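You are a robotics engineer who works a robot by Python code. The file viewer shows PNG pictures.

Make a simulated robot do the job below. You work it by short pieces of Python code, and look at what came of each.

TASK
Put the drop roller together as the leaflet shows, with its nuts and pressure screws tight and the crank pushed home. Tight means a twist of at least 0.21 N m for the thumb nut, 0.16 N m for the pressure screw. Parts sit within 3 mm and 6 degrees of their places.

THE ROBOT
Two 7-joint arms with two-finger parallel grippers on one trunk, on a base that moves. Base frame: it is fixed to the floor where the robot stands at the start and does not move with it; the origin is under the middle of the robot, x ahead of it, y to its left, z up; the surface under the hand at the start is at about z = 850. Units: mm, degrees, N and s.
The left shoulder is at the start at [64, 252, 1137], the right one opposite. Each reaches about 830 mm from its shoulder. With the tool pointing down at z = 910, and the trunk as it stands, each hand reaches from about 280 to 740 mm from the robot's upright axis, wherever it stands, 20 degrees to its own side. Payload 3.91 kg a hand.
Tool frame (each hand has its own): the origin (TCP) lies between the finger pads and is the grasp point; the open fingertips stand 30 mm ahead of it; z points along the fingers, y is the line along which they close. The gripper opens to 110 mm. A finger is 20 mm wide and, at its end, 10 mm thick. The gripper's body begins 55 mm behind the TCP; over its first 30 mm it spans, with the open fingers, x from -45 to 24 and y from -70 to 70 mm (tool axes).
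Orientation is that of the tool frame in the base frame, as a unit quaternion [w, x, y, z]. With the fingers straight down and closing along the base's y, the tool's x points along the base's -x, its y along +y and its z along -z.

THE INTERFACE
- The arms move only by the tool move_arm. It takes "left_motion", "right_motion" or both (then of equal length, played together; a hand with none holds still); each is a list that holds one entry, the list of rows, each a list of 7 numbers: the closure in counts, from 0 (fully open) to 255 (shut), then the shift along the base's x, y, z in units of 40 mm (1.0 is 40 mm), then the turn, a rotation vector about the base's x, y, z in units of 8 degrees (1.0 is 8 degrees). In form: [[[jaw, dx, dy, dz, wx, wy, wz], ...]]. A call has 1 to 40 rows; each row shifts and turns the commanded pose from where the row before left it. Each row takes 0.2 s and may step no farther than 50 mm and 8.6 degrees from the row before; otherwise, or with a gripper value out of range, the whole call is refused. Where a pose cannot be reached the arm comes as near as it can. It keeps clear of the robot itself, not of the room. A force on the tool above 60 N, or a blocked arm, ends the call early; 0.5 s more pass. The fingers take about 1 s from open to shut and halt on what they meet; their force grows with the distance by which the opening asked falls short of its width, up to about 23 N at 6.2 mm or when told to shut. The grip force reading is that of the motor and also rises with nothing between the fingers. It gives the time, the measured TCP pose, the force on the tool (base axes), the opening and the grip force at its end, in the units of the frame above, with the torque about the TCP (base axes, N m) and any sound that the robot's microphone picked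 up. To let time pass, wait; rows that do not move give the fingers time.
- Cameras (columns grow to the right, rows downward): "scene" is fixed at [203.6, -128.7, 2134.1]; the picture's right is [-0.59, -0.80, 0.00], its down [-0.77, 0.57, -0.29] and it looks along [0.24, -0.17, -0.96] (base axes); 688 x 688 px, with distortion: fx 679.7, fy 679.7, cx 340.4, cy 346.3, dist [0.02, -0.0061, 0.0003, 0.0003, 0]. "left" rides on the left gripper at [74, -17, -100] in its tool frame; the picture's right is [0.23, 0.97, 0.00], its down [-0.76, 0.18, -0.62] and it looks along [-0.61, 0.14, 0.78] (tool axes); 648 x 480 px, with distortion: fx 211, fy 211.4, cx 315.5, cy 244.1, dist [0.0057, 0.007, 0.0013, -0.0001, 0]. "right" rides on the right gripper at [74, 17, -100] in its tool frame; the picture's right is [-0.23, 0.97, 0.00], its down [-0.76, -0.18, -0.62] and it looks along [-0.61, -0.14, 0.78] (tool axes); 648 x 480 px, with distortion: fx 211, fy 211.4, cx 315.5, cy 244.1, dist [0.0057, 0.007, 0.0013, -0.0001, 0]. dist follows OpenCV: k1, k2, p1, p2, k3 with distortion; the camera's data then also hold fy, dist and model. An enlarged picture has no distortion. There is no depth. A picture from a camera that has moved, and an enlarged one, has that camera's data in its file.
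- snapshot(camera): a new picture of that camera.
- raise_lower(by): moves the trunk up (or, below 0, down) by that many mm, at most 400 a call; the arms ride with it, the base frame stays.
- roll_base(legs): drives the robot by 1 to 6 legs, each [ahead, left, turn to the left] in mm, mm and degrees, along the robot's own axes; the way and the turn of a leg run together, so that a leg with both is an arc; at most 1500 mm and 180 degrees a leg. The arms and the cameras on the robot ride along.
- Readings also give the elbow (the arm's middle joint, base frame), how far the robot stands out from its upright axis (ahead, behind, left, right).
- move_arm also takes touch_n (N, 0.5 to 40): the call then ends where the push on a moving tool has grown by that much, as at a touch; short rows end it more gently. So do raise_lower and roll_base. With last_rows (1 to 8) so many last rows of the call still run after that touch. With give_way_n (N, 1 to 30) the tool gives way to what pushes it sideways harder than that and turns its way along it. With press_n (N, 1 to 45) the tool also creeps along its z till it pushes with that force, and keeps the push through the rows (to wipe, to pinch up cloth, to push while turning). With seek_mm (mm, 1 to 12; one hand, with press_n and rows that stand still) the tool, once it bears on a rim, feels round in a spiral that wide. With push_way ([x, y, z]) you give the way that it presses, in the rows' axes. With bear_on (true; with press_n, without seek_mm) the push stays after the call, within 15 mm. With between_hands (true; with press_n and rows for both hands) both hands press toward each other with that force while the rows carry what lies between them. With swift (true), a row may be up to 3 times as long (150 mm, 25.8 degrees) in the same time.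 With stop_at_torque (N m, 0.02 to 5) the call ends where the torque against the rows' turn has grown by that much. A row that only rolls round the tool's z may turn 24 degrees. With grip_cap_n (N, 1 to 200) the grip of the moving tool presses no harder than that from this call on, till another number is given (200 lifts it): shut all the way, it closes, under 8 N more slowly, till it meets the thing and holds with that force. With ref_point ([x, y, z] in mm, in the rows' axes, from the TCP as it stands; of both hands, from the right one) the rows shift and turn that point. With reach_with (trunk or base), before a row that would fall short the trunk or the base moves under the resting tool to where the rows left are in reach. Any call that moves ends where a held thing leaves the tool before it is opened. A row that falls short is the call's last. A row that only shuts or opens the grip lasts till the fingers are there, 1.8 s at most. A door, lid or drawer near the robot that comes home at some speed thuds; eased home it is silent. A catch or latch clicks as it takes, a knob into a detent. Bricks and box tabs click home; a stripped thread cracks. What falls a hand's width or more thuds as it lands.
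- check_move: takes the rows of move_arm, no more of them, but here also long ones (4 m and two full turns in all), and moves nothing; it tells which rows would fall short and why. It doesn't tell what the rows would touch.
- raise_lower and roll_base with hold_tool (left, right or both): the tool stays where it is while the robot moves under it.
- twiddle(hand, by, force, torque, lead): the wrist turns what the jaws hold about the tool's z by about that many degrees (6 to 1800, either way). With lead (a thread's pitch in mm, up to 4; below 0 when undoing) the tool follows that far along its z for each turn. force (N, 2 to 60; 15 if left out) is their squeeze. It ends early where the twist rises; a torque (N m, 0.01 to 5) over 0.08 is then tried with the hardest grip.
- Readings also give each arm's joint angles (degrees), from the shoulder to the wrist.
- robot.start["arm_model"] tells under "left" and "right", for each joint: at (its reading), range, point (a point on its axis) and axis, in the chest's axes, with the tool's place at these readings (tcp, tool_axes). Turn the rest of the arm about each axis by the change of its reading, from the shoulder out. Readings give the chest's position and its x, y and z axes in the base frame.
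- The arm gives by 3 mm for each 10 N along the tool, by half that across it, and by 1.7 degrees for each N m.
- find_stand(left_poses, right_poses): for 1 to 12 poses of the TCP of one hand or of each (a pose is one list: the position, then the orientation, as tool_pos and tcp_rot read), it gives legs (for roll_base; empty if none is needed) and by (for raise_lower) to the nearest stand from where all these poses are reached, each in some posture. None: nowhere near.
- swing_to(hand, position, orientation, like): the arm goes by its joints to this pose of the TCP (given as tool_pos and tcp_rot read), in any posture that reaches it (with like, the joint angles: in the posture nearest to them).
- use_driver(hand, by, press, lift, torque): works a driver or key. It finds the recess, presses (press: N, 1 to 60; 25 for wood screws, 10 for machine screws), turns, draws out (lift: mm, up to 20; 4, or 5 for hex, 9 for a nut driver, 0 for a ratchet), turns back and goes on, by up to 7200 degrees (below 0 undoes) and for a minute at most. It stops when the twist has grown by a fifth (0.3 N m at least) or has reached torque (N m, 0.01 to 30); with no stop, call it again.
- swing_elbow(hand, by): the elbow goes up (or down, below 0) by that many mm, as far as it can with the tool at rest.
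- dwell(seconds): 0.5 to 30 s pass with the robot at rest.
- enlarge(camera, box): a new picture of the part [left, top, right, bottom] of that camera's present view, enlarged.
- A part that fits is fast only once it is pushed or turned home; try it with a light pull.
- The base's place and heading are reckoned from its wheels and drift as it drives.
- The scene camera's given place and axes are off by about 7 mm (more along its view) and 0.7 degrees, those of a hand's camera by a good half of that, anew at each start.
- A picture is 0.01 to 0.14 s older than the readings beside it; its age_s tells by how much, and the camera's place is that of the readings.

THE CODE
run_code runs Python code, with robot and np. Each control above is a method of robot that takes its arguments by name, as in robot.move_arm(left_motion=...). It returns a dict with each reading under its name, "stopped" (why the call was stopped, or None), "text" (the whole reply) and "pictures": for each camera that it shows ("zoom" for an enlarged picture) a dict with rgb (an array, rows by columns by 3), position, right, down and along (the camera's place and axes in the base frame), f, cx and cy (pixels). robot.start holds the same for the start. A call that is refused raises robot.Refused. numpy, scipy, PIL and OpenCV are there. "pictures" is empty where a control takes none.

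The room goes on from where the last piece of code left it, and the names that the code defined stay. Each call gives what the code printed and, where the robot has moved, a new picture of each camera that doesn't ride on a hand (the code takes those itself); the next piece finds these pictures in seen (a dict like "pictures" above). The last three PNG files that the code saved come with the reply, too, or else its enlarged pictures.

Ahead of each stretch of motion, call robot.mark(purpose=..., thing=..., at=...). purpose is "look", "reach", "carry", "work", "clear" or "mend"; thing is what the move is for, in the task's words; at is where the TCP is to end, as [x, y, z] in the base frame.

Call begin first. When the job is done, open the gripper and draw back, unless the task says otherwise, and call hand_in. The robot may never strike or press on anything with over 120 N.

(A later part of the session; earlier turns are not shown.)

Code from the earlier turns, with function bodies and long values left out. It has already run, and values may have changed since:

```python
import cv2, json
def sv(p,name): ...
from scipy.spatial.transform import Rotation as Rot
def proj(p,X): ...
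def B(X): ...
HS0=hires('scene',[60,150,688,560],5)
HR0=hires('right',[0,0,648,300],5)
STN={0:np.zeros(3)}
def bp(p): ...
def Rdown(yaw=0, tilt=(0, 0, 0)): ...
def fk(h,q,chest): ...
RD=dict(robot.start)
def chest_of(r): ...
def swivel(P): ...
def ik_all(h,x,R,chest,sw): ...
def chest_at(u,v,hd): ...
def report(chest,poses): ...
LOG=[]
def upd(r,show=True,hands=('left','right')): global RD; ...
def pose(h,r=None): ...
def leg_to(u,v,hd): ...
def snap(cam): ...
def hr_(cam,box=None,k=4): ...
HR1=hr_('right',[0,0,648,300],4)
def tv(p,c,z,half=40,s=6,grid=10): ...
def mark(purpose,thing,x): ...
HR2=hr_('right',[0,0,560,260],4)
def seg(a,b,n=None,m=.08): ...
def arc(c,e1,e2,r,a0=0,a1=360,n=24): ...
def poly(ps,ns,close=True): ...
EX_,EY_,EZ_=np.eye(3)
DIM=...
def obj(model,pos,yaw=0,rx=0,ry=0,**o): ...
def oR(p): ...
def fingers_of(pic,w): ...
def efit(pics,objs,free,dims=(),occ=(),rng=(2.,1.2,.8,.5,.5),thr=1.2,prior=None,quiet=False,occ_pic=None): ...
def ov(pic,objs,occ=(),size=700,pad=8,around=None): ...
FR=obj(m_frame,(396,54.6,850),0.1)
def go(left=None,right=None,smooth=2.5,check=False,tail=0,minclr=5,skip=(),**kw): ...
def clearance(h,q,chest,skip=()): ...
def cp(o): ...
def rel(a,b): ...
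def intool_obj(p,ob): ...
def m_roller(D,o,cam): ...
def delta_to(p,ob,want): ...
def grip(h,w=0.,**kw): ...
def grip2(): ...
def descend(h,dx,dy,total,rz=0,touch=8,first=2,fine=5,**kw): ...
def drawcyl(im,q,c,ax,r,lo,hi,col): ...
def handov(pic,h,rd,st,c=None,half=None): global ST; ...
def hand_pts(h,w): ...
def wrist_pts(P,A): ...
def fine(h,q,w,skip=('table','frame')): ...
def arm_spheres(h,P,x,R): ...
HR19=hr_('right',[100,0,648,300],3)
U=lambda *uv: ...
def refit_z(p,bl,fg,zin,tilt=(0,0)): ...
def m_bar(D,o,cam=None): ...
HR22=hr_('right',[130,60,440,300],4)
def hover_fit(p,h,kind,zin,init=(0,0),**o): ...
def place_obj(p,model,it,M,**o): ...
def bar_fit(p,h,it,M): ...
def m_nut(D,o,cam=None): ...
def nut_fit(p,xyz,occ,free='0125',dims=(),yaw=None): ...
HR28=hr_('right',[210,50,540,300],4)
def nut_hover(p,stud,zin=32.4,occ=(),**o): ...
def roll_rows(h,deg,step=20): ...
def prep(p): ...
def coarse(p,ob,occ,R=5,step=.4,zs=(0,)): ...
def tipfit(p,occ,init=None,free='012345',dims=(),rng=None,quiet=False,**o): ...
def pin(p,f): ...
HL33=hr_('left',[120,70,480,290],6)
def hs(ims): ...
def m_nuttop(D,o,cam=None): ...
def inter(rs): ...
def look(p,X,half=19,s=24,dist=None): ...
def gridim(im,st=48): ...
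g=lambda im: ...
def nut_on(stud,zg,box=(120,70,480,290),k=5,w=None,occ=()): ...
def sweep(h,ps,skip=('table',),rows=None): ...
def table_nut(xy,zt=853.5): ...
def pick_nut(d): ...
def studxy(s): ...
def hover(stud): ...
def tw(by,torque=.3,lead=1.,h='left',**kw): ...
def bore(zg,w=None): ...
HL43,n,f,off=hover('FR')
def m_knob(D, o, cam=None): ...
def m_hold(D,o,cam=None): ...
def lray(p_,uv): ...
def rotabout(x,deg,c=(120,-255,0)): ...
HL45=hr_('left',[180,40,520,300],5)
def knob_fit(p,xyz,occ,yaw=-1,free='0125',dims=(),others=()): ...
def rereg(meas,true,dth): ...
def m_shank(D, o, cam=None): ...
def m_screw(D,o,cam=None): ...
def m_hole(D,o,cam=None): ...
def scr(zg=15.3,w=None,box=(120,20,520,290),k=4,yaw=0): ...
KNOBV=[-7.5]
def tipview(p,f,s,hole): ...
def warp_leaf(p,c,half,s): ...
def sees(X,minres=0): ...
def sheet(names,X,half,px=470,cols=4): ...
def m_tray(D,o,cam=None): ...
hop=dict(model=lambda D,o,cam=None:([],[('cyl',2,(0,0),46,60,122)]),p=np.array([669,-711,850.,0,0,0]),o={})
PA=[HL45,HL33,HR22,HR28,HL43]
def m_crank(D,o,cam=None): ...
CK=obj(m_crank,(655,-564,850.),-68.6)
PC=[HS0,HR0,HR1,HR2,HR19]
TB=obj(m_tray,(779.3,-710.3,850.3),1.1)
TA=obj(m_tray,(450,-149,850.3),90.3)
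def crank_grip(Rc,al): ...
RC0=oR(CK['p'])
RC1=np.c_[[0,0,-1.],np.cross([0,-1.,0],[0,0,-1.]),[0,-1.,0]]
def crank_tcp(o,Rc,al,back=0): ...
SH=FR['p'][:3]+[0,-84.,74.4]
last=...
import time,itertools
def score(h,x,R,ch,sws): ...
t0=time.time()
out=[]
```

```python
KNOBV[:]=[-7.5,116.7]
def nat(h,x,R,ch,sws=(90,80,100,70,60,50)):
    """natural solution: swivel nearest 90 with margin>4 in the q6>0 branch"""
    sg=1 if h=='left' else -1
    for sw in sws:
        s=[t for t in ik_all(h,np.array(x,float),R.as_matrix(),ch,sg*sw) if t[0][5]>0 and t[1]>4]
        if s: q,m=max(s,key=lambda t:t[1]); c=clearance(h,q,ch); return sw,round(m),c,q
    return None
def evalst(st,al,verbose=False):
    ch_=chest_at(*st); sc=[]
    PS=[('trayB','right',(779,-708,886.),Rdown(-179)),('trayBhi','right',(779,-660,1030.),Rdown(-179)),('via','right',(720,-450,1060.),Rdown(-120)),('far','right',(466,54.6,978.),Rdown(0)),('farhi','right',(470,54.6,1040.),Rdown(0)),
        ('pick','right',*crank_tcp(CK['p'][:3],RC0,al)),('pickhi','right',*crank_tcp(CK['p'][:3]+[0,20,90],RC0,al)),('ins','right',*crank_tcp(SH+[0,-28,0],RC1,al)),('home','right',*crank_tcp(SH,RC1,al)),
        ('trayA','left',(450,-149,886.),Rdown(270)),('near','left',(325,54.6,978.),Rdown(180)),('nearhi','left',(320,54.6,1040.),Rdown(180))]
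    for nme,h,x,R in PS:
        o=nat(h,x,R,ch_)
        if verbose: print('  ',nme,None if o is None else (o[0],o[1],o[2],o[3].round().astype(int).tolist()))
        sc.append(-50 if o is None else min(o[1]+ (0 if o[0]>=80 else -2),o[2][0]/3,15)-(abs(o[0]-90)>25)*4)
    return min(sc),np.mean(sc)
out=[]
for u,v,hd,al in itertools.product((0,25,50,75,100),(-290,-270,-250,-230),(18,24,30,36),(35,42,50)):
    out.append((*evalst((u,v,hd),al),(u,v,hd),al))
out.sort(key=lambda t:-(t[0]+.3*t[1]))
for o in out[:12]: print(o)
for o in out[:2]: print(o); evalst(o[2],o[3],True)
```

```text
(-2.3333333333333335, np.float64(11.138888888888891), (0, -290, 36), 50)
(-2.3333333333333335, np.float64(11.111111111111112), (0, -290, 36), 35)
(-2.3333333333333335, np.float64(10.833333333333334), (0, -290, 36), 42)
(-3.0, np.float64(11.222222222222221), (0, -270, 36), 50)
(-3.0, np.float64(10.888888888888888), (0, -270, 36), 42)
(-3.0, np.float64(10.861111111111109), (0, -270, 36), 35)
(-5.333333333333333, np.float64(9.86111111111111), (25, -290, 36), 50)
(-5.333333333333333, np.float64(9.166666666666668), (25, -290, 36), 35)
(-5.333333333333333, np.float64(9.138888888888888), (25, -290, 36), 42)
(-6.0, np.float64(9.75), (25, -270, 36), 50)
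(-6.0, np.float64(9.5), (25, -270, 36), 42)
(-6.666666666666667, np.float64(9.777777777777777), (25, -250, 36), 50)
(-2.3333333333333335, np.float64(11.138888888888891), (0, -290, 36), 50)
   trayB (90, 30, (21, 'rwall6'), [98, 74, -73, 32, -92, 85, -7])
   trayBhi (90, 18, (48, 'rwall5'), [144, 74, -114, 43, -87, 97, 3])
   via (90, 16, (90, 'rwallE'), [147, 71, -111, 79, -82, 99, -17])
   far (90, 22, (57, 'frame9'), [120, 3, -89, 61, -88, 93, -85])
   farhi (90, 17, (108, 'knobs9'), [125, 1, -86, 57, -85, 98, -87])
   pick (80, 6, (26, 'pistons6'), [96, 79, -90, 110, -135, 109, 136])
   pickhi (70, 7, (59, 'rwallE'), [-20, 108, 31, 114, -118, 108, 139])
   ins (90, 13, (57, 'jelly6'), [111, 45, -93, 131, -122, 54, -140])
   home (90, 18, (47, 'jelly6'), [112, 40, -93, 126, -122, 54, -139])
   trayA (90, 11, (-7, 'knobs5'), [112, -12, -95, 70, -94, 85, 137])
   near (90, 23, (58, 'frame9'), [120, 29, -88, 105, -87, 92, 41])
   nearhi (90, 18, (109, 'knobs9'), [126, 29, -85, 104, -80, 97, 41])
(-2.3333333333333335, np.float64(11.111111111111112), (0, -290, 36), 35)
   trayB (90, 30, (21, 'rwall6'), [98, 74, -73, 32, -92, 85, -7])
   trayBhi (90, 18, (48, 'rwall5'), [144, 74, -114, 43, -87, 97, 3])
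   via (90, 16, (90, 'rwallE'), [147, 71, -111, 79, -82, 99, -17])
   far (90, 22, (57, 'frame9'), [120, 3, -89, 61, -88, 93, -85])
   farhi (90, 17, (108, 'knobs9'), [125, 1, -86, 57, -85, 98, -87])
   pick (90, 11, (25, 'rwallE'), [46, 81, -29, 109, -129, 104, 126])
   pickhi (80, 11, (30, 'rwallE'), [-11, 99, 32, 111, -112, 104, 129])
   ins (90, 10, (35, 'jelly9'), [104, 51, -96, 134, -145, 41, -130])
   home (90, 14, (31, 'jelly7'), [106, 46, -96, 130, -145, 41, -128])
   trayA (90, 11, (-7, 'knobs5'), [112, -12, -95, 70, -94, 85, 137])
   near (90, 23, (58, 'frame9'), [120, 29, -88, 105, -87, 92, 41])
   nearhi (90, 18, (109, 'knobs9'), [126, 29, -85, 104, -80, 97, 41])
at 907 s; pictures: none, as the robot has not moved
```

```python
def evalst(st,al,verbose=False):
    ch_=chest_at(*st); sc=[]
    PS=[('trayB','right',(779,-708,886.),Rdown(-179)),('trayBhi','right',(779,-660,1030.),Rdown(-179)),('via','right',(720,-450,1060.),Rdown(-120)),('far','right',(466,54.6,978.),Rdown(0)),('farhi','right',(470,54.6,1040.),Rdown(0)),
        ('pick','right',*crank_tcp(CK['p'][:3],RC0,al)),('pickhi','right',*crank_tcp(CK['p'][:3]+[0,30,90],RC0,al)),('ins','right',*crank_tcp(SH+[0,-28,0],RC1,al)),('home','right',*crank_tcp(SH,RC1,al)),
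        ('trayA','right',(450,-149,886.),Rdown(-90)),('trayAhi','right',(450,-149,1000.),Rdown(-90)),('near','right',(325,54.6,978.),Rdown(0)),('nearhi','right',(320,54.6,1010.),Rdown(0))]
    for nme,h,x,R in PS:
        o=nat(h,x,R,ch_)
        if verbose: print('  ',nme,None if o is None else (o[0],o[1],o[2],o[3].round().astype(int).tolist()))
        sc.append(-50 if o is None else min(o[1]+ (0 if o[0]>=80 else -2),o[2][0]/2.5,15)-(abs(o[0]-90)>25)*4)
    return min(sc),np.mean(sc)
out=[]
for u,v,hd,al in itertools.product((0,25,50,75,100),(-290,-270,-250,-230),(24,28,32,36,40),(35,42,50)):
    out.append((*evalst((u,v,hd),al),(u,v,hd),al))
out.sort(key=lambda t:-(t[0]+.3*t[1]))
for o in out[:16]: print(o)
for o in out[:2]: print(o); evalst(o[2],o[3],True)
sv(cv2.resize(g(HS0['rgb']),None,fx=1100/HS0['rgb'].shape[0],fy=1100/HS0['rgb'].shape[0],interpolation=cv2.INTER_AREA),'a.png')
```

```text
(10.0, np.float64(13.415384615384616), (0, -290, 32), 35)
(8.4, np.float64(13.13846153846154), (0, -290, 36), 35)
(8, np.float64(13.276923076923076), (25, -250, 28), 35)
(7.2, np.float64(12.36923076923077), (25, -270, 28), 35)
(6, np.float64(12.96923076923077), (0, -270, 36), 50)
(6, np.float64(12.707692307692307), (0, -290, 40), 35)
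(6, np.float64(12.661538461538461), (25, -250, 28), 42)
(6, np.float64(12.584615384615384), (0, -270, 36), 42)
(6.0, np.float64(12.50769230769231), (25, -270, 32), 35)
(6, np.float64(12.461538461538462), (0, -270, 40), 50)
(6, np.float64(11.646153846153847), (50, -230, 24), 42)
(6.0, np.float64(11.246153846153845), (50, -250, 24), 35)
(6, np.float64(11.030769230769229), (25, -270, 24), 35)
(5, np.float64(12.96923076923077), (0, -290, 32), 42)
(5, np.float64(12.892307692307693), (25, -250, 28), 50)
(5, np.float64(12.63076923076923), (0, -290, 36), 42)
(10.0, np.float64(13.415384615384616), (0, -290, 32), 35)
   trayB (90, 22, (25, 'rwall6'), [104, 65, -80, 24, -91, 85, -10])
   trayBhi (90, 18, (51, 'rwall5'), [135, 66, -105, 38, -87, 97, 1])
   via (90, 16, (93, 'rwallE'), [139, 64, -103, 75, -82, 99, -18])
   far (90, 18, (57, 'frame9'), [120, -5, -88, 53, -89, 93, -90])
   farhi (90, 17, (108, 'knobs9'), [125, -6, -86, 49, -86, 98, -92])
   pick (90, 11, (25, 'rwallE'), [77, 77, -61, 106, -129, 104, 126])
   pickhi (80, 11, (36, 'rwallE'), [144, 74, -123, 108, -112, 104, 130])
   ins (90, 13, (35, 'jelly9'), [106, 46, -96, 131, -143, 39, -132])
   home (90, 18, (32, 'jelly7'), [107, 41, -96, 126, -142, 39, -131])
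   trayA (90, 29, (34, 'jelly6'), [111, 32, -93, 109, -97, 86, 19])
   trayAhi (90, 21, (120, 'jellyE'), [122, 32, -87, 109, -84, 94, 19])
   near (90, 15, (52, 'knobs6'), [120, -8, -88, 74, -88, 93, -66])
   nearhi (90, 14, (79, 'knobs6'), [122, -9, -85, 73, -86, 95, -66])
(8.4, np.float64(13.13846153846154), (0, -290, 36), 35)
   trayB (90, 30, (21, 'rwall6'), [98, 74, -73, 32, -92, 85, -7])
   trayBhi (90, 18, (48, 'rwall5'), [144, 74, -114, 43, -87, 97, 3])
   via (90, 16, (90, 'rwallE'), [147, 71, -111, 79, -82, 99, -17])
   far (90, 22, (57, 'frame9'), [120, 3, -89, 61, -88, 93, -85])
   farhi (90, 17, (108, 'knobs9'), [125, 1, -86, 57, -85, 98, -87])
   pick (90, 11, (25, 'rwallE'), [46, 81, -29, 109, -129, 104, 126])
   pickhi (80, 11, (36, 'rwallE'), [-18, 100, 38, 111, -112, 104, 130])
   ins (90, 10, (35, 'jelly9'), [104, 51, -96, 134, -145, 41, -130])
   home (90, 14, (31, 'jelly7'), [106, 46, -96, 130, -145, 41, -128])
   trayA (90, 29, (35, 'jelly6'), [110, 38, -93, 113, -97, 86, 21])
   trayAhi (90, 21, (121, 'knobs9'), [123, 38, -87, 113, -83, 94, 21])
   near (90, 20, (50, 'knobs6'), [120, -3, -88, 79, -88, 93, -62])
   nearhi (90, 20, (78, 'knobs6'), [122, -3, -85, 78, -85, 95, -62])
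at 907 s; pictures: a.png
```

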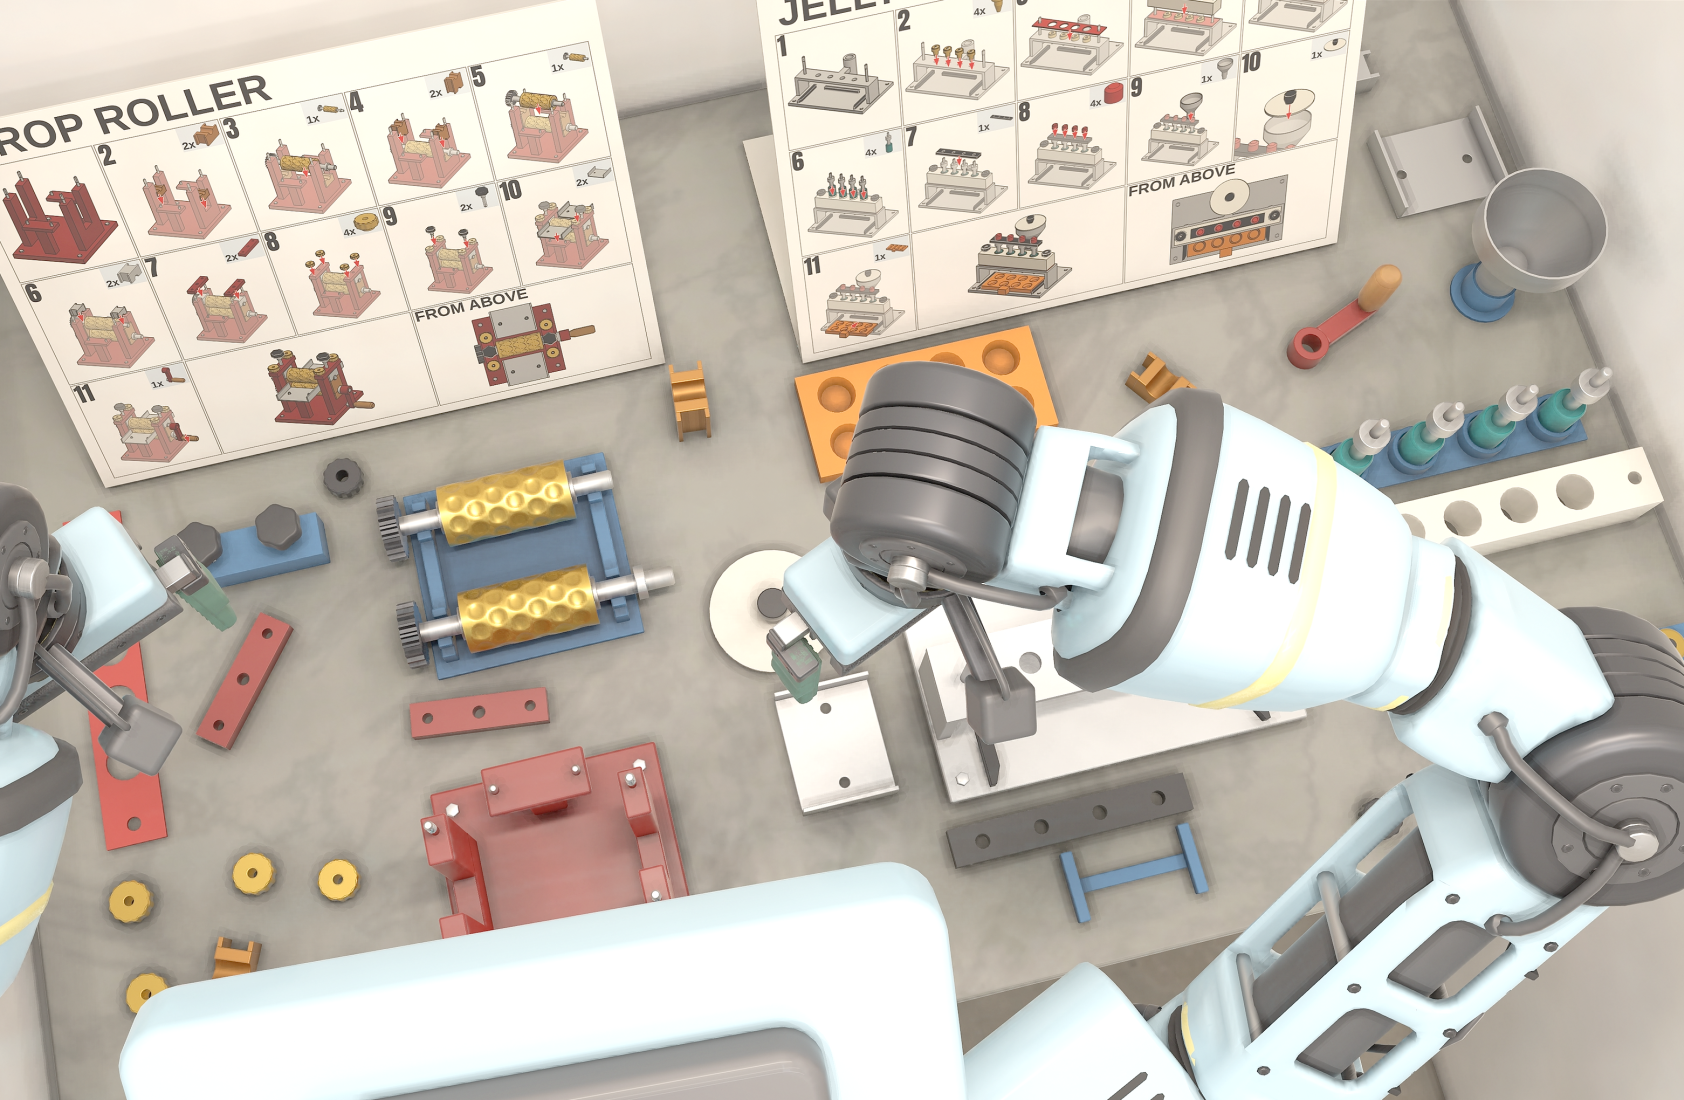

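```python
S0=dict(robot.start['pictures']['scene'],cam='scene',st=0); im=S0['rgb'].copy(); q=bp(S0)
def foot(st,a=300,b=280):
    Q=Rot.from_euler('z',st[2],degrees=True); return Q.apply([[a,b,0],[-a,b,0],[-a,-b,0],[a,-b,0],[a,b,0]])+[st[0],st[1],150]
for st,col in (((10,-280,33),(255,0,0)),((120,-260,17),(0,255,0))):
    cv2.polylines(im,[proj(q,foot(st)).astype(np.int32)],False,col,1)
now=snap('scene')['rgb']
sv(hs([cv2.resize(im,None,fx=1.35,fy=1.35),cv2.resize(now,None,fx=1.35,fy=1.35)]),'a.png')
print(evalst((10,-280,33),38,True)); print(leg_to(10,-280,33))
print(pose('right')[0],pose('left')[0])
```

```text
trayB (90, 30, (20, 'rwall6'), [101, 71, -76, 33, -92, 85, -7])
   trayBhi (90, 18, (47, 'rwall5'), [140, 71, -110, 43, -87, 97, 3])
   via (90, 16, (89, 'rwallE'), [144, 68, -107, 79, -82, 99, -17])
   far (90, 22, (57, 'frame9'), [120, -1, -88, 61, -88, 93, -85])
   farhi (90, 17, (108, 'knobs9'), [125, -2, -85, 57, -85, 98, -87])
   pick (90, 9, (29, 'pistons6'), [64, 79, -49, 110, -132, 106, 127])
   pickhi (80, 8, (40, 'rwallE'), [148, 77, -128, 112, -114, 107, 132])
   ins (90, 10, (40, 'jelly9'), [107, 47, -96, 134, -140, 43, -132])
   home (90, 14, (33, 'jelly6'), [108, 42, -96, 130, -140, 44, -131])
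   trayA (90, 29, (35, 'jelly6'), [111, 35, -93, 113, -97, 86, 21])
   trayAhi (90, 21, (121, 'knobs9'), [122, 35, -87, 113, -83, 94, 21])
   near (90, 17, (50, 'knobs6'), [120, -6, -88, 79, -88, 93, -62])
   nearhi (90, 17, (78, 'knobs6'), [122, -6, -85, 78, -85, 95, -62])
(8.0, np.float64(12.86153846153846))
[-105.79172739880532, 34.20612517765588, 15.683105283931003]
[ 562.17 -371.69 1069.8 ] [ 394.95  115.81 1069.9 ]
at 907 s; pictures: a.png
```

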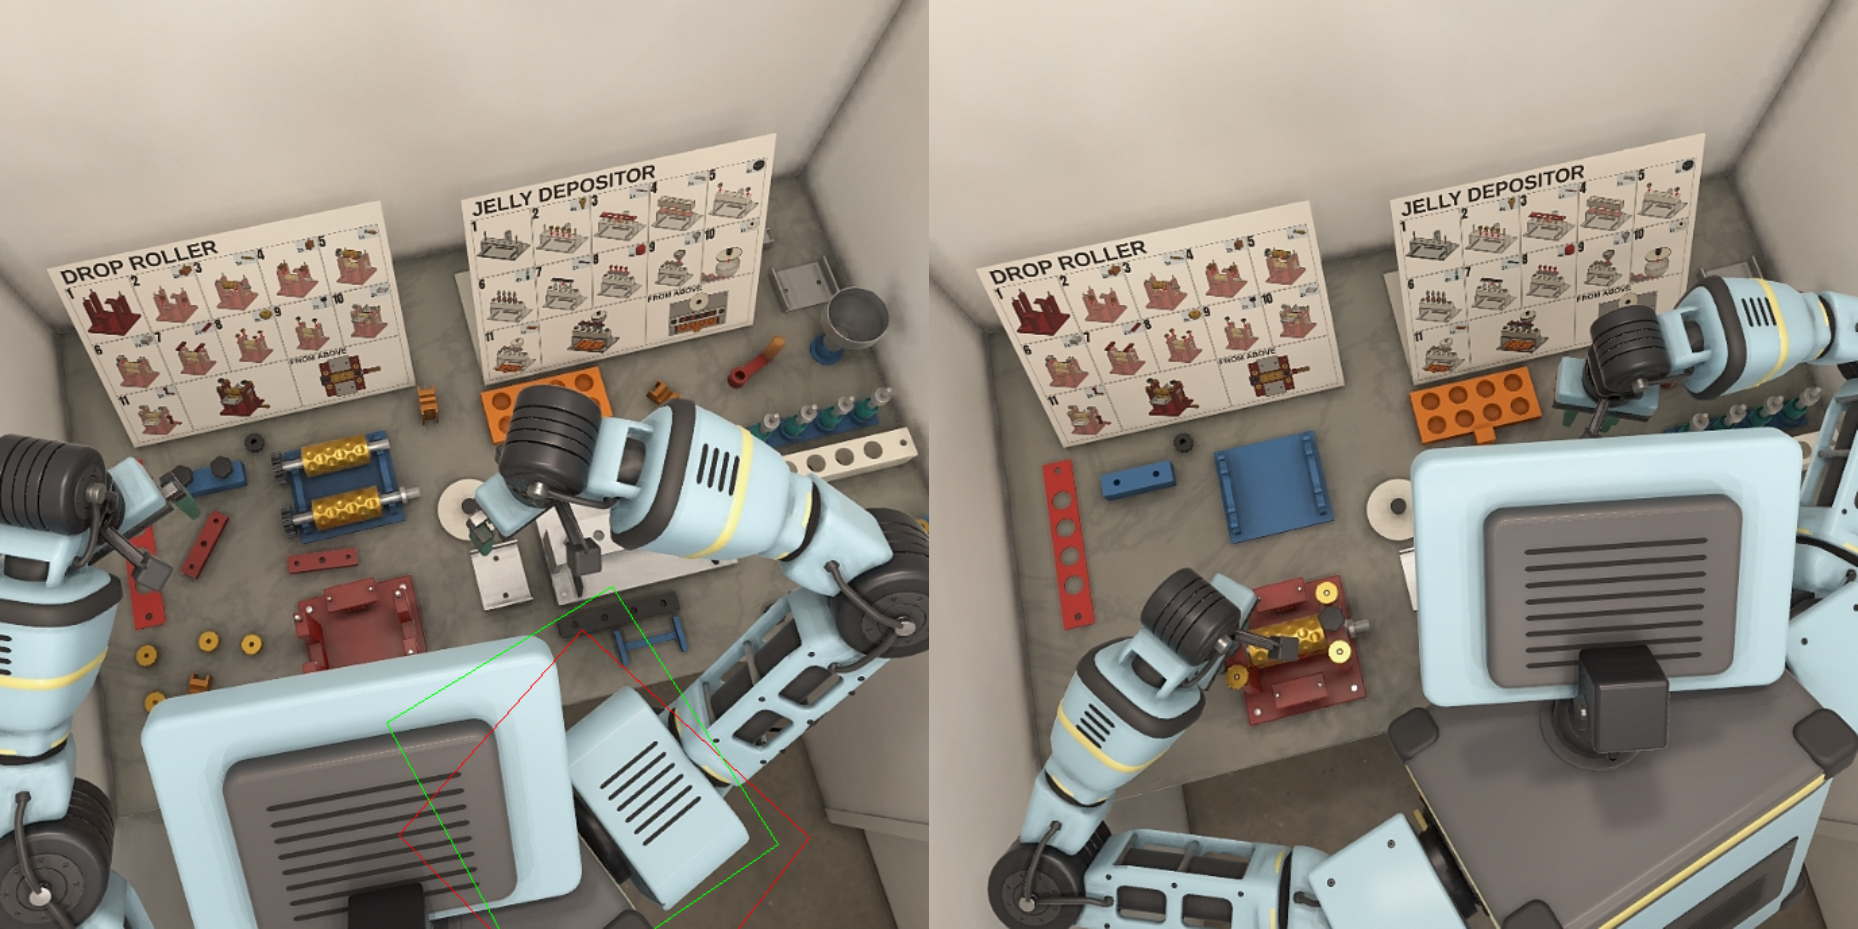

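```python
DIM.update(lr=42.)
def m_lid(D,o,cam=None): return [arc((0,0,0),EX_,EY_,D['lr'],n=48)],[]
LID=obj(m_lid,(540,-120,856)); print([s_[0] for s_ in sees((510,-135,856),1.5)])
sv(hs([g(tv(HS0,(480,-150),852,80,5.5)),g(tv(HR0,(480,-150),852,80,5.5))]),'a.png')
sv(sheet(['HL45','HR8','HR14','HR28','HL33','HL36','HR1','HL25'],(505,-135,856),55),'b.png')
```

```text
['HS0', 'HR0', 'hr', 'HR1', 'HR8', 'HR10', 'HR14', 'HR17', 'HL25', 'HR26', 'HR28', 'HL31', 'HL32', 'HL33', 'HL34', 'HL36', 'HL39', 'HL41', 'HL45', 'HL49', 'HL50', 'HL52', 'HL53', 'HL54', 'HL57', 'HL58', 'HL59']
at 907 s; pictures: a.png, b.png
```

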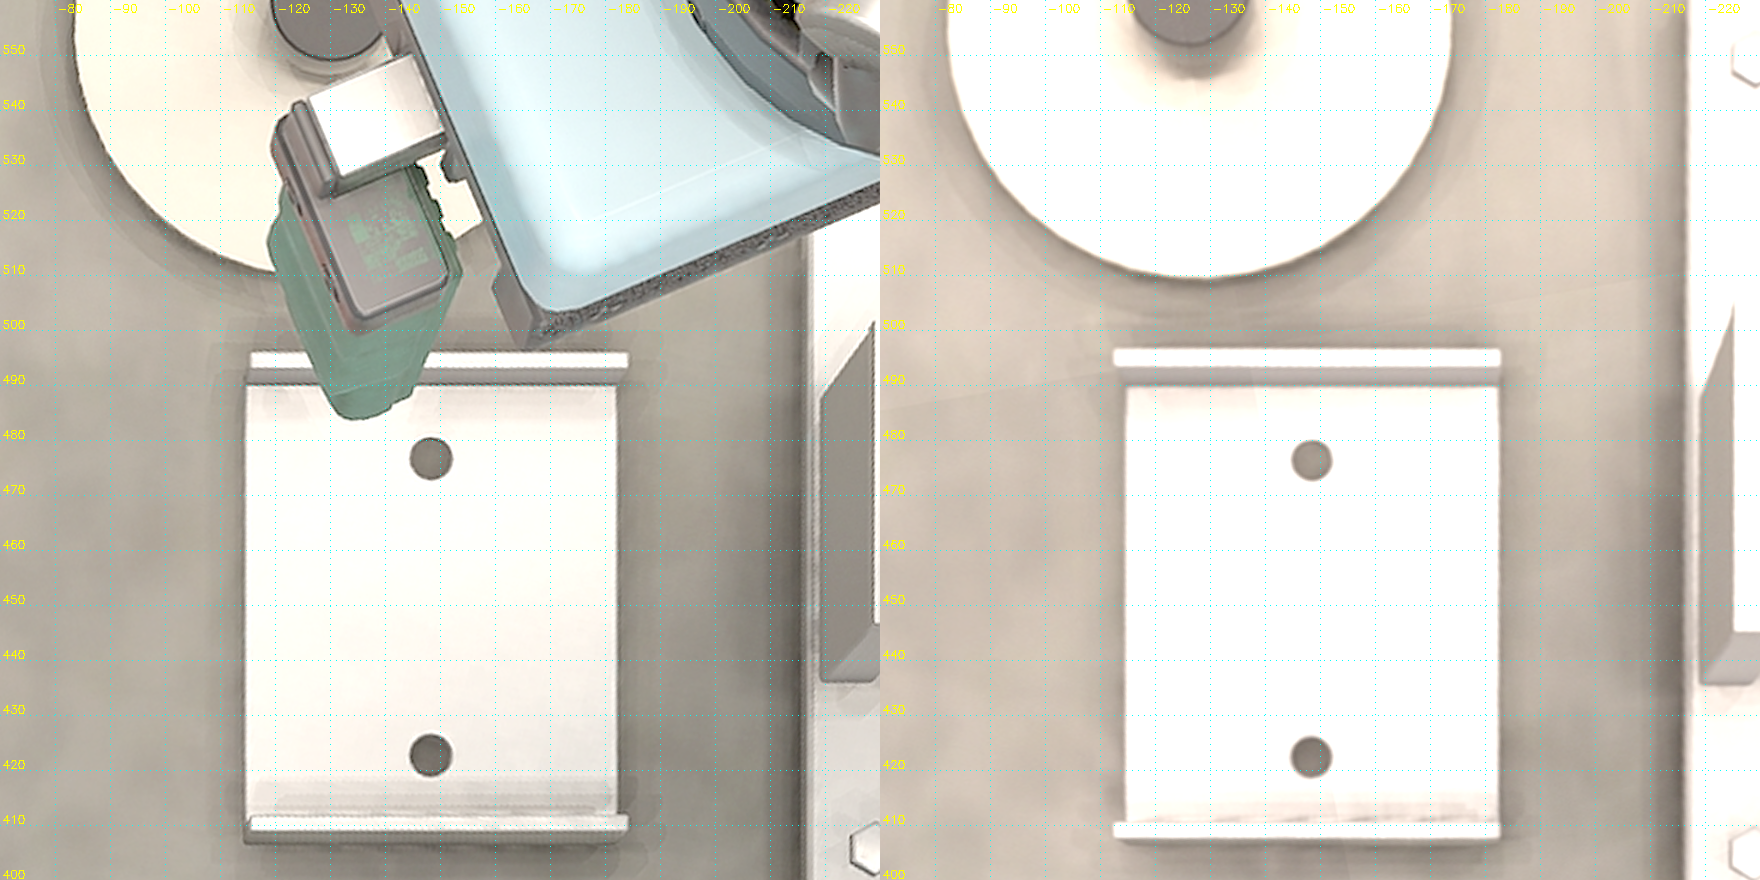

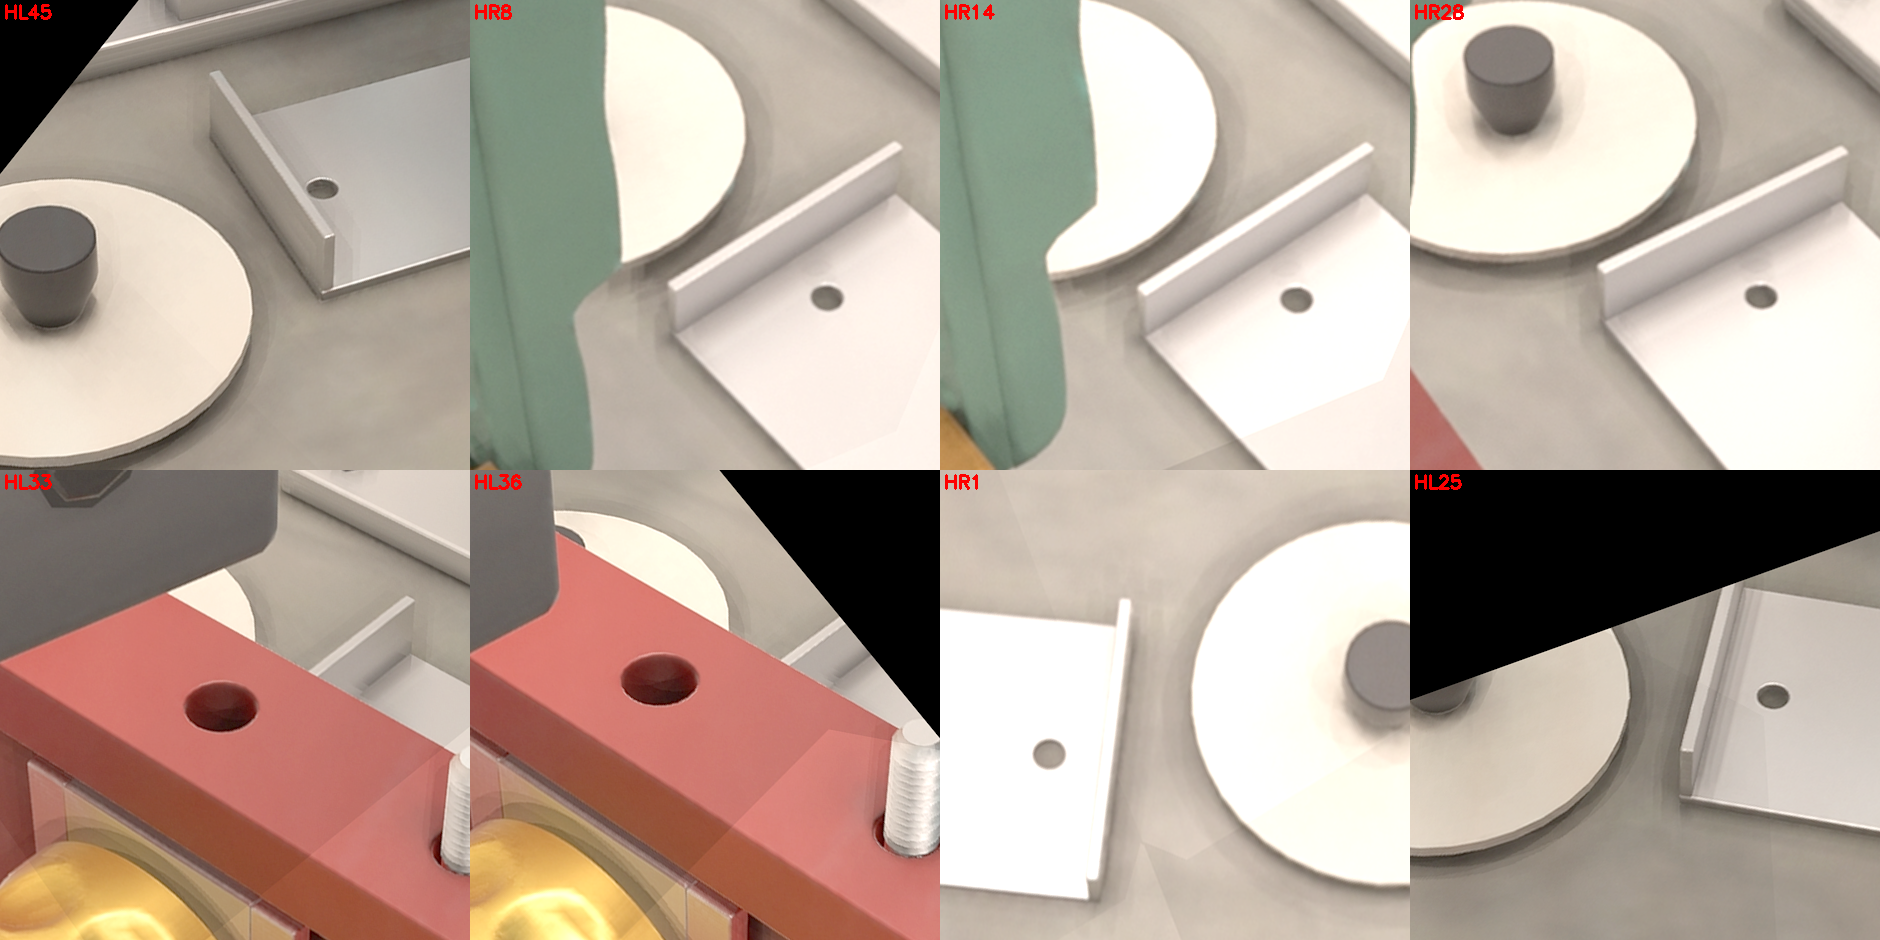

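```python
x0=pose('left')[0]
wps=[(x0+[0,0,28],None,None,18),((392,170,1104),None,None,30)]
mark('clear','pressure screw',(392,170,1104)); go(left=wps,smooth=2)
for t in np.linspace(0,1,5):
    c_=chest_at(120-110*t,-260-20*t,17+16*t); print(t,clearance('left',RD['left_joint angles'],c_),clearance('right',RD['right_joint angles'],c_),fk('right',RD['right_joint angles'],c_)[0].round(),fk('left',RD['left_joint angles'],c_)[0].round())
```

```text
pre l: 6 rows; min clr (31, 'lwallE') row 5 ; margins [52, 81, 85, 17, 88, 0, 81] err 0.0 ; end q [118, 66, -62, 121, -74, 115, -91] sw 106
t 908.3 stopped: None {"left joints allow a turn about the tool's z of": [80.0, -260.0]}
 l pos [ 391.47  169.66 1104.  ] yaw 48.71 tilt [0.42 0.59] w 44.3 gf 0.0 F [-0.68  0.58 -0.2 ] T [-0.02 -0.02 -0.03] 
    q [116.3, 66.4, -61.0, 120.5, -74.1, 115.4, -90.9] sw 107 elb [ 165.  327. 1157.] (31, 'lwallE')
0.0 (35, 'lwallE') (42, 'rwallE') [ 563. -378. 1060.] [ 396.  166. 1093.]
0.25 (39, 'lwallE') (65, 'rwallE') [ 543. -352. 1060.] [ 338.  179. 1093.]
0.5 (45, 'lwallE') (89, 'rwallE') [ 520. -325. 1060.] [ 279.  190. 1093.]
0.75 (53, 'lwallE') (116, 'rwallE') [ 496. -298. 1060.] [ 219.  199. 1093.]
1.0 (63, 'lwallE') (144, 'rwallE') [ 469. -271. 1060.] [ 158.  205. 1093.]
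at 908 s; pictures: scene
```

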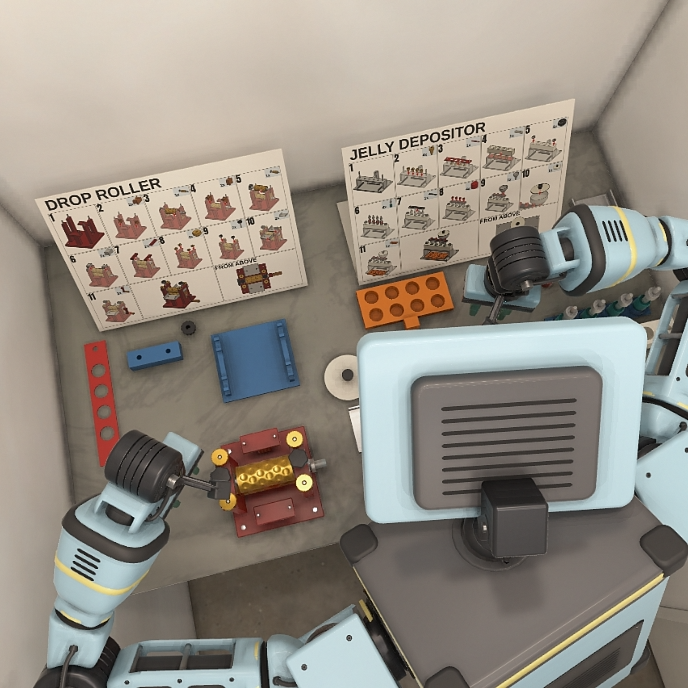

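```python
mark('reach','tray',(449.7,-157.3,886))
r=robot.roll_base(legs=[leg_to(10,-280,33)]); ST=3; STN[3]=STN[2].copy(); upd(r); print(RD['robot x, y, heading'])
wps=[((455,-200,1045),Rdown(-50),96),((449.7,-157.3,975),Rdown(-90),96),((449.7,-157.3,925),None,96,22)]
ps=go(right=wps,smooth=2,check=True); sw=sweep('right',ps['right']); print([ (o[1],o[2],o[3][0][:2]) for o in sw])
```

```text
t 910.2 stopped: None {}
 l pos [ 153.02  216.23 1103.  ] yaw 64.64 tilt [0.17 0.65] w 44.3 gf 0.1 F [0.84 0.58 0.1 ] T [-0.03  0.01 -0.01] 
    q [116.3, 66.3, -61.0, 120.6, -74.1, 115.4, -90.7] sw 107 elb [-109.  303. 1157.] (53, 'lwallE')
 r pos [ 464.53 -259.23 1068.5 ] yaw -6.85 tilt [0.1  0.13] w 35.6 gf 0.0 F [-0.06 -0.35 -0.1 ] T [ 0.03 -0.01 -0.01] 
    q [135.0, 56.5, -89.2, 124.9, -71.8, 97.3, -70.3] sw -90 elb [ 504. -562. 1210.] (156, 'rwallE')
[-95.8, -255.0, 9.9]
 pre r: 16 rows; min clr (65, 'jelly9') row 15 ; margins [35, 61, 42, 19, 76, 18, 104] err 0.0 ; end q [125, 38, -105, 116, -88, 78, 21] sw -79
every row is in reach
[([464, -257, 1068], -9, (47.6, 'jelly')), ([463, -250, 1065], -14, (46.2, 'jelly')), ([461, -240, 1061], -21, (48.3, 'jelly')), ([460, -230, 1057], -28, (45.7, 'jelly')), ([458, -220, 1053], -35, (41.5, 'jelly')), ([457, -210, 1049], -43, (39.9, 'jelly')), ([455, -201, 1043], -50, (37.8, 'jelly')), ([454, -193, 1033], -57, (39.0, 'jelly')), ([453, -185, 1020], -64, (45.8, 'jelly')), ([452, -177, 1008], -71, (43.0, 'jelly')), ([451, -170, 995], -79, (44.0, 'jelly')), ([450, -162, 982], -85, (48.8, 'jelly')), ([450, -158, 965], -89, (43.5, 'jelly')), ([450, -157, 945], -90, (32.2, 'jelly')), ([450, -157, 930], -90, (29.8, 'jelly')), ([450, -157, 925], -90, (29.8, 'jelly'))]
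at 910 s; pictures: scene
```

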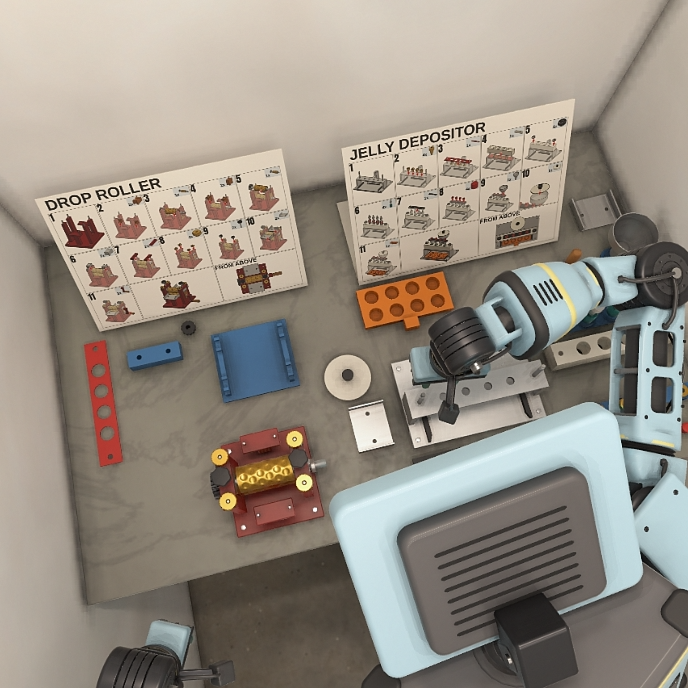

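```python
HR61=hr_('right',[380,0,648,220],4); p=HR61; fg=fingers_of(p,35.6)
TA=obj(m_tray,(449.7,-148.3,850.3),90.); t=cp(TA); coarse(p,t,[fg],R=9,step=.8); efit([p],[t],['015'],occ=[fg],rng=(2,1.2,.8,.6))
sv(g(ov(p,[t],[fg],900,pad=60)),'a.png')
S3=hr_('scene',[330,380,410,460],6); t2=cp(TA); efit([S3],[t2],['015'],rng=(2,1.2,.8,.6)); sv(ov(S3,[t2],[],600,pad=30),'b.png')
```

```text
n 129 med|e| 0.32 [[447.61, -148.92, 850.3, 0.0, 0.0, 89.91]] {}
n 174 med|e| 0.39 [[449.3, -148.28, 850.3, 0.0, 0.0, 89.9]] {}
at 910 s; pictures: a.png, b.png
```

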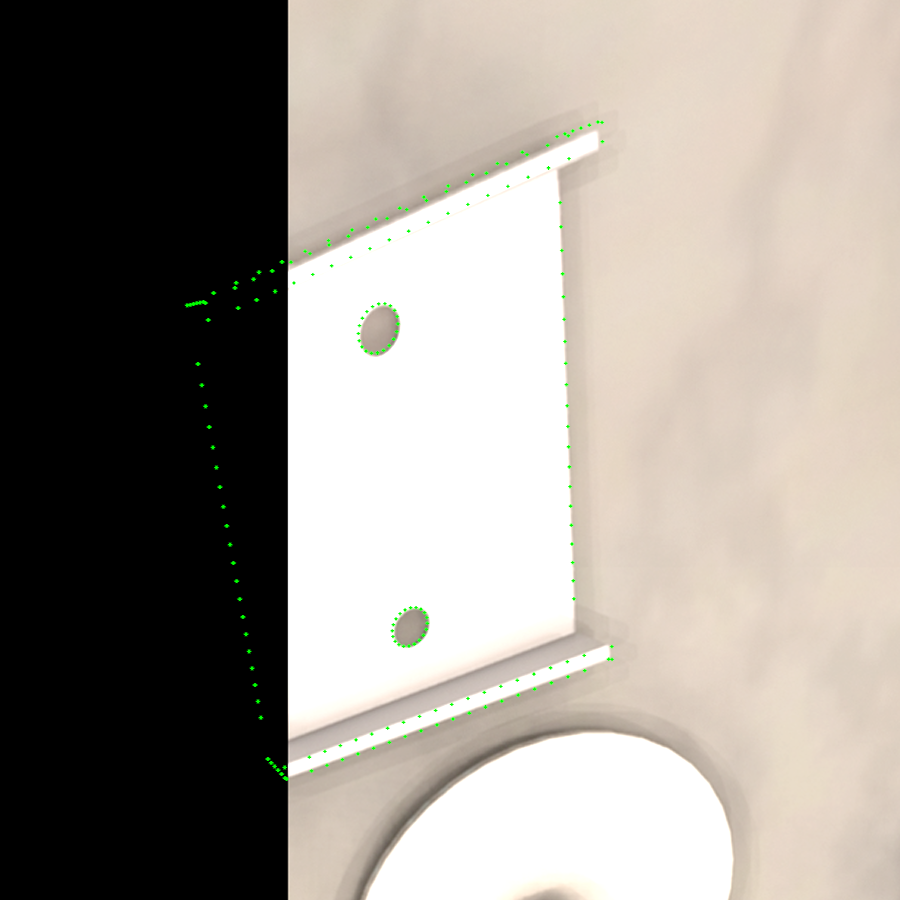

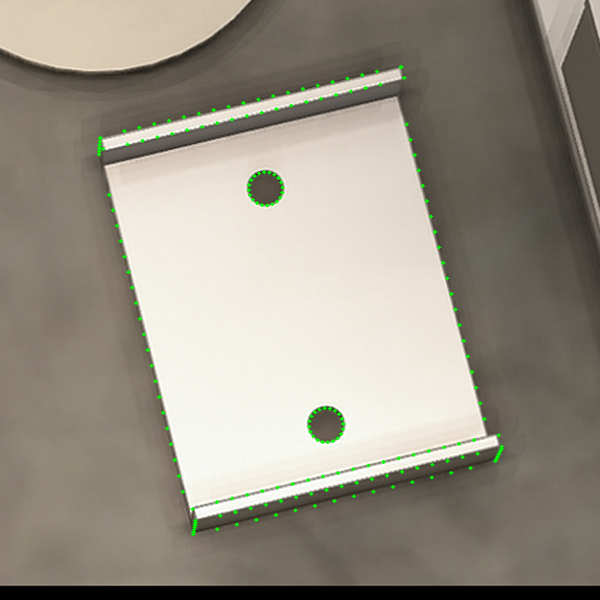

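```python
rereg((447.8,-148.9,0),(449.6,-148.3,0),0); STN[3]=STN[3].copy()
go(right=wps,smooth=2)
HR62=hr_('right',[200,100,480,290],5); p=HR62; fg=fingers_of(p,96)
t=cp(TA); DIM.update(yb=42.7,yt=2.6,yh=20.5,yf=2.); efit([p],[t],['0125'],occ=[fg],rng=(2,1.2,.8,.6))
efit([p],[t],['0125'],occ=[fg],dims=('ya','yb','yt','yh','yr'),rng=(.8,.6,.5),prior=[2,2,1,2,1,1,.5,2,.5]); print(intool_obj(p,t))
sv(ov(p,[t],[fg],1200,pad=20),'a.png')
```

```text
pre r: 16 rows; min clr (65, 'jelly9') row 15 ; margins [35, 61, 42, 19, 76, 18, 104] err 0.0 ; end q [125, 38, -105, 117, -88, 78, 21] sw -79
t 913.7 stopped: None {"right joints allow a turn about the tool's z of": [150.0, -190.0]}
 r pos [ 449.99 -156.73  925.4 ] yaw -90.00 tilt [ 0.25 -0.03] w 95.4 gf 0.1 F [-0.18 -0.08  0.4 ] T [-0.01 -0.   -0.01] 
    q [124.1, 37.9, -104.6, 116.9, -88.8, 78.4, 21.3] sw -79 elb [ 531. -451. 1177.] (65, 'jelly9')
n 160 med|e| 0.09 [[449.94, -147.95, 850.55, 0.0, 0.0, 90.15]] {}
n 163 med|e| 0.05 [[449.87, -147.72, 851.28, 0.0, 0.0, 90.14]] {'ya': 33.79, 'yb': 42.95, 'yt': 2.66, 'yh': 18.94, 'yr': 3.69}
(array([10.39, -0.55, 76.13]), array([[ 1.  , -0.01,  0.  ],
       [-0.01, -1.  ,  0.  ],
       [ 0.  , -0.  , -1.  ]]))
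at 914 s; pictures: scene, a.png
```

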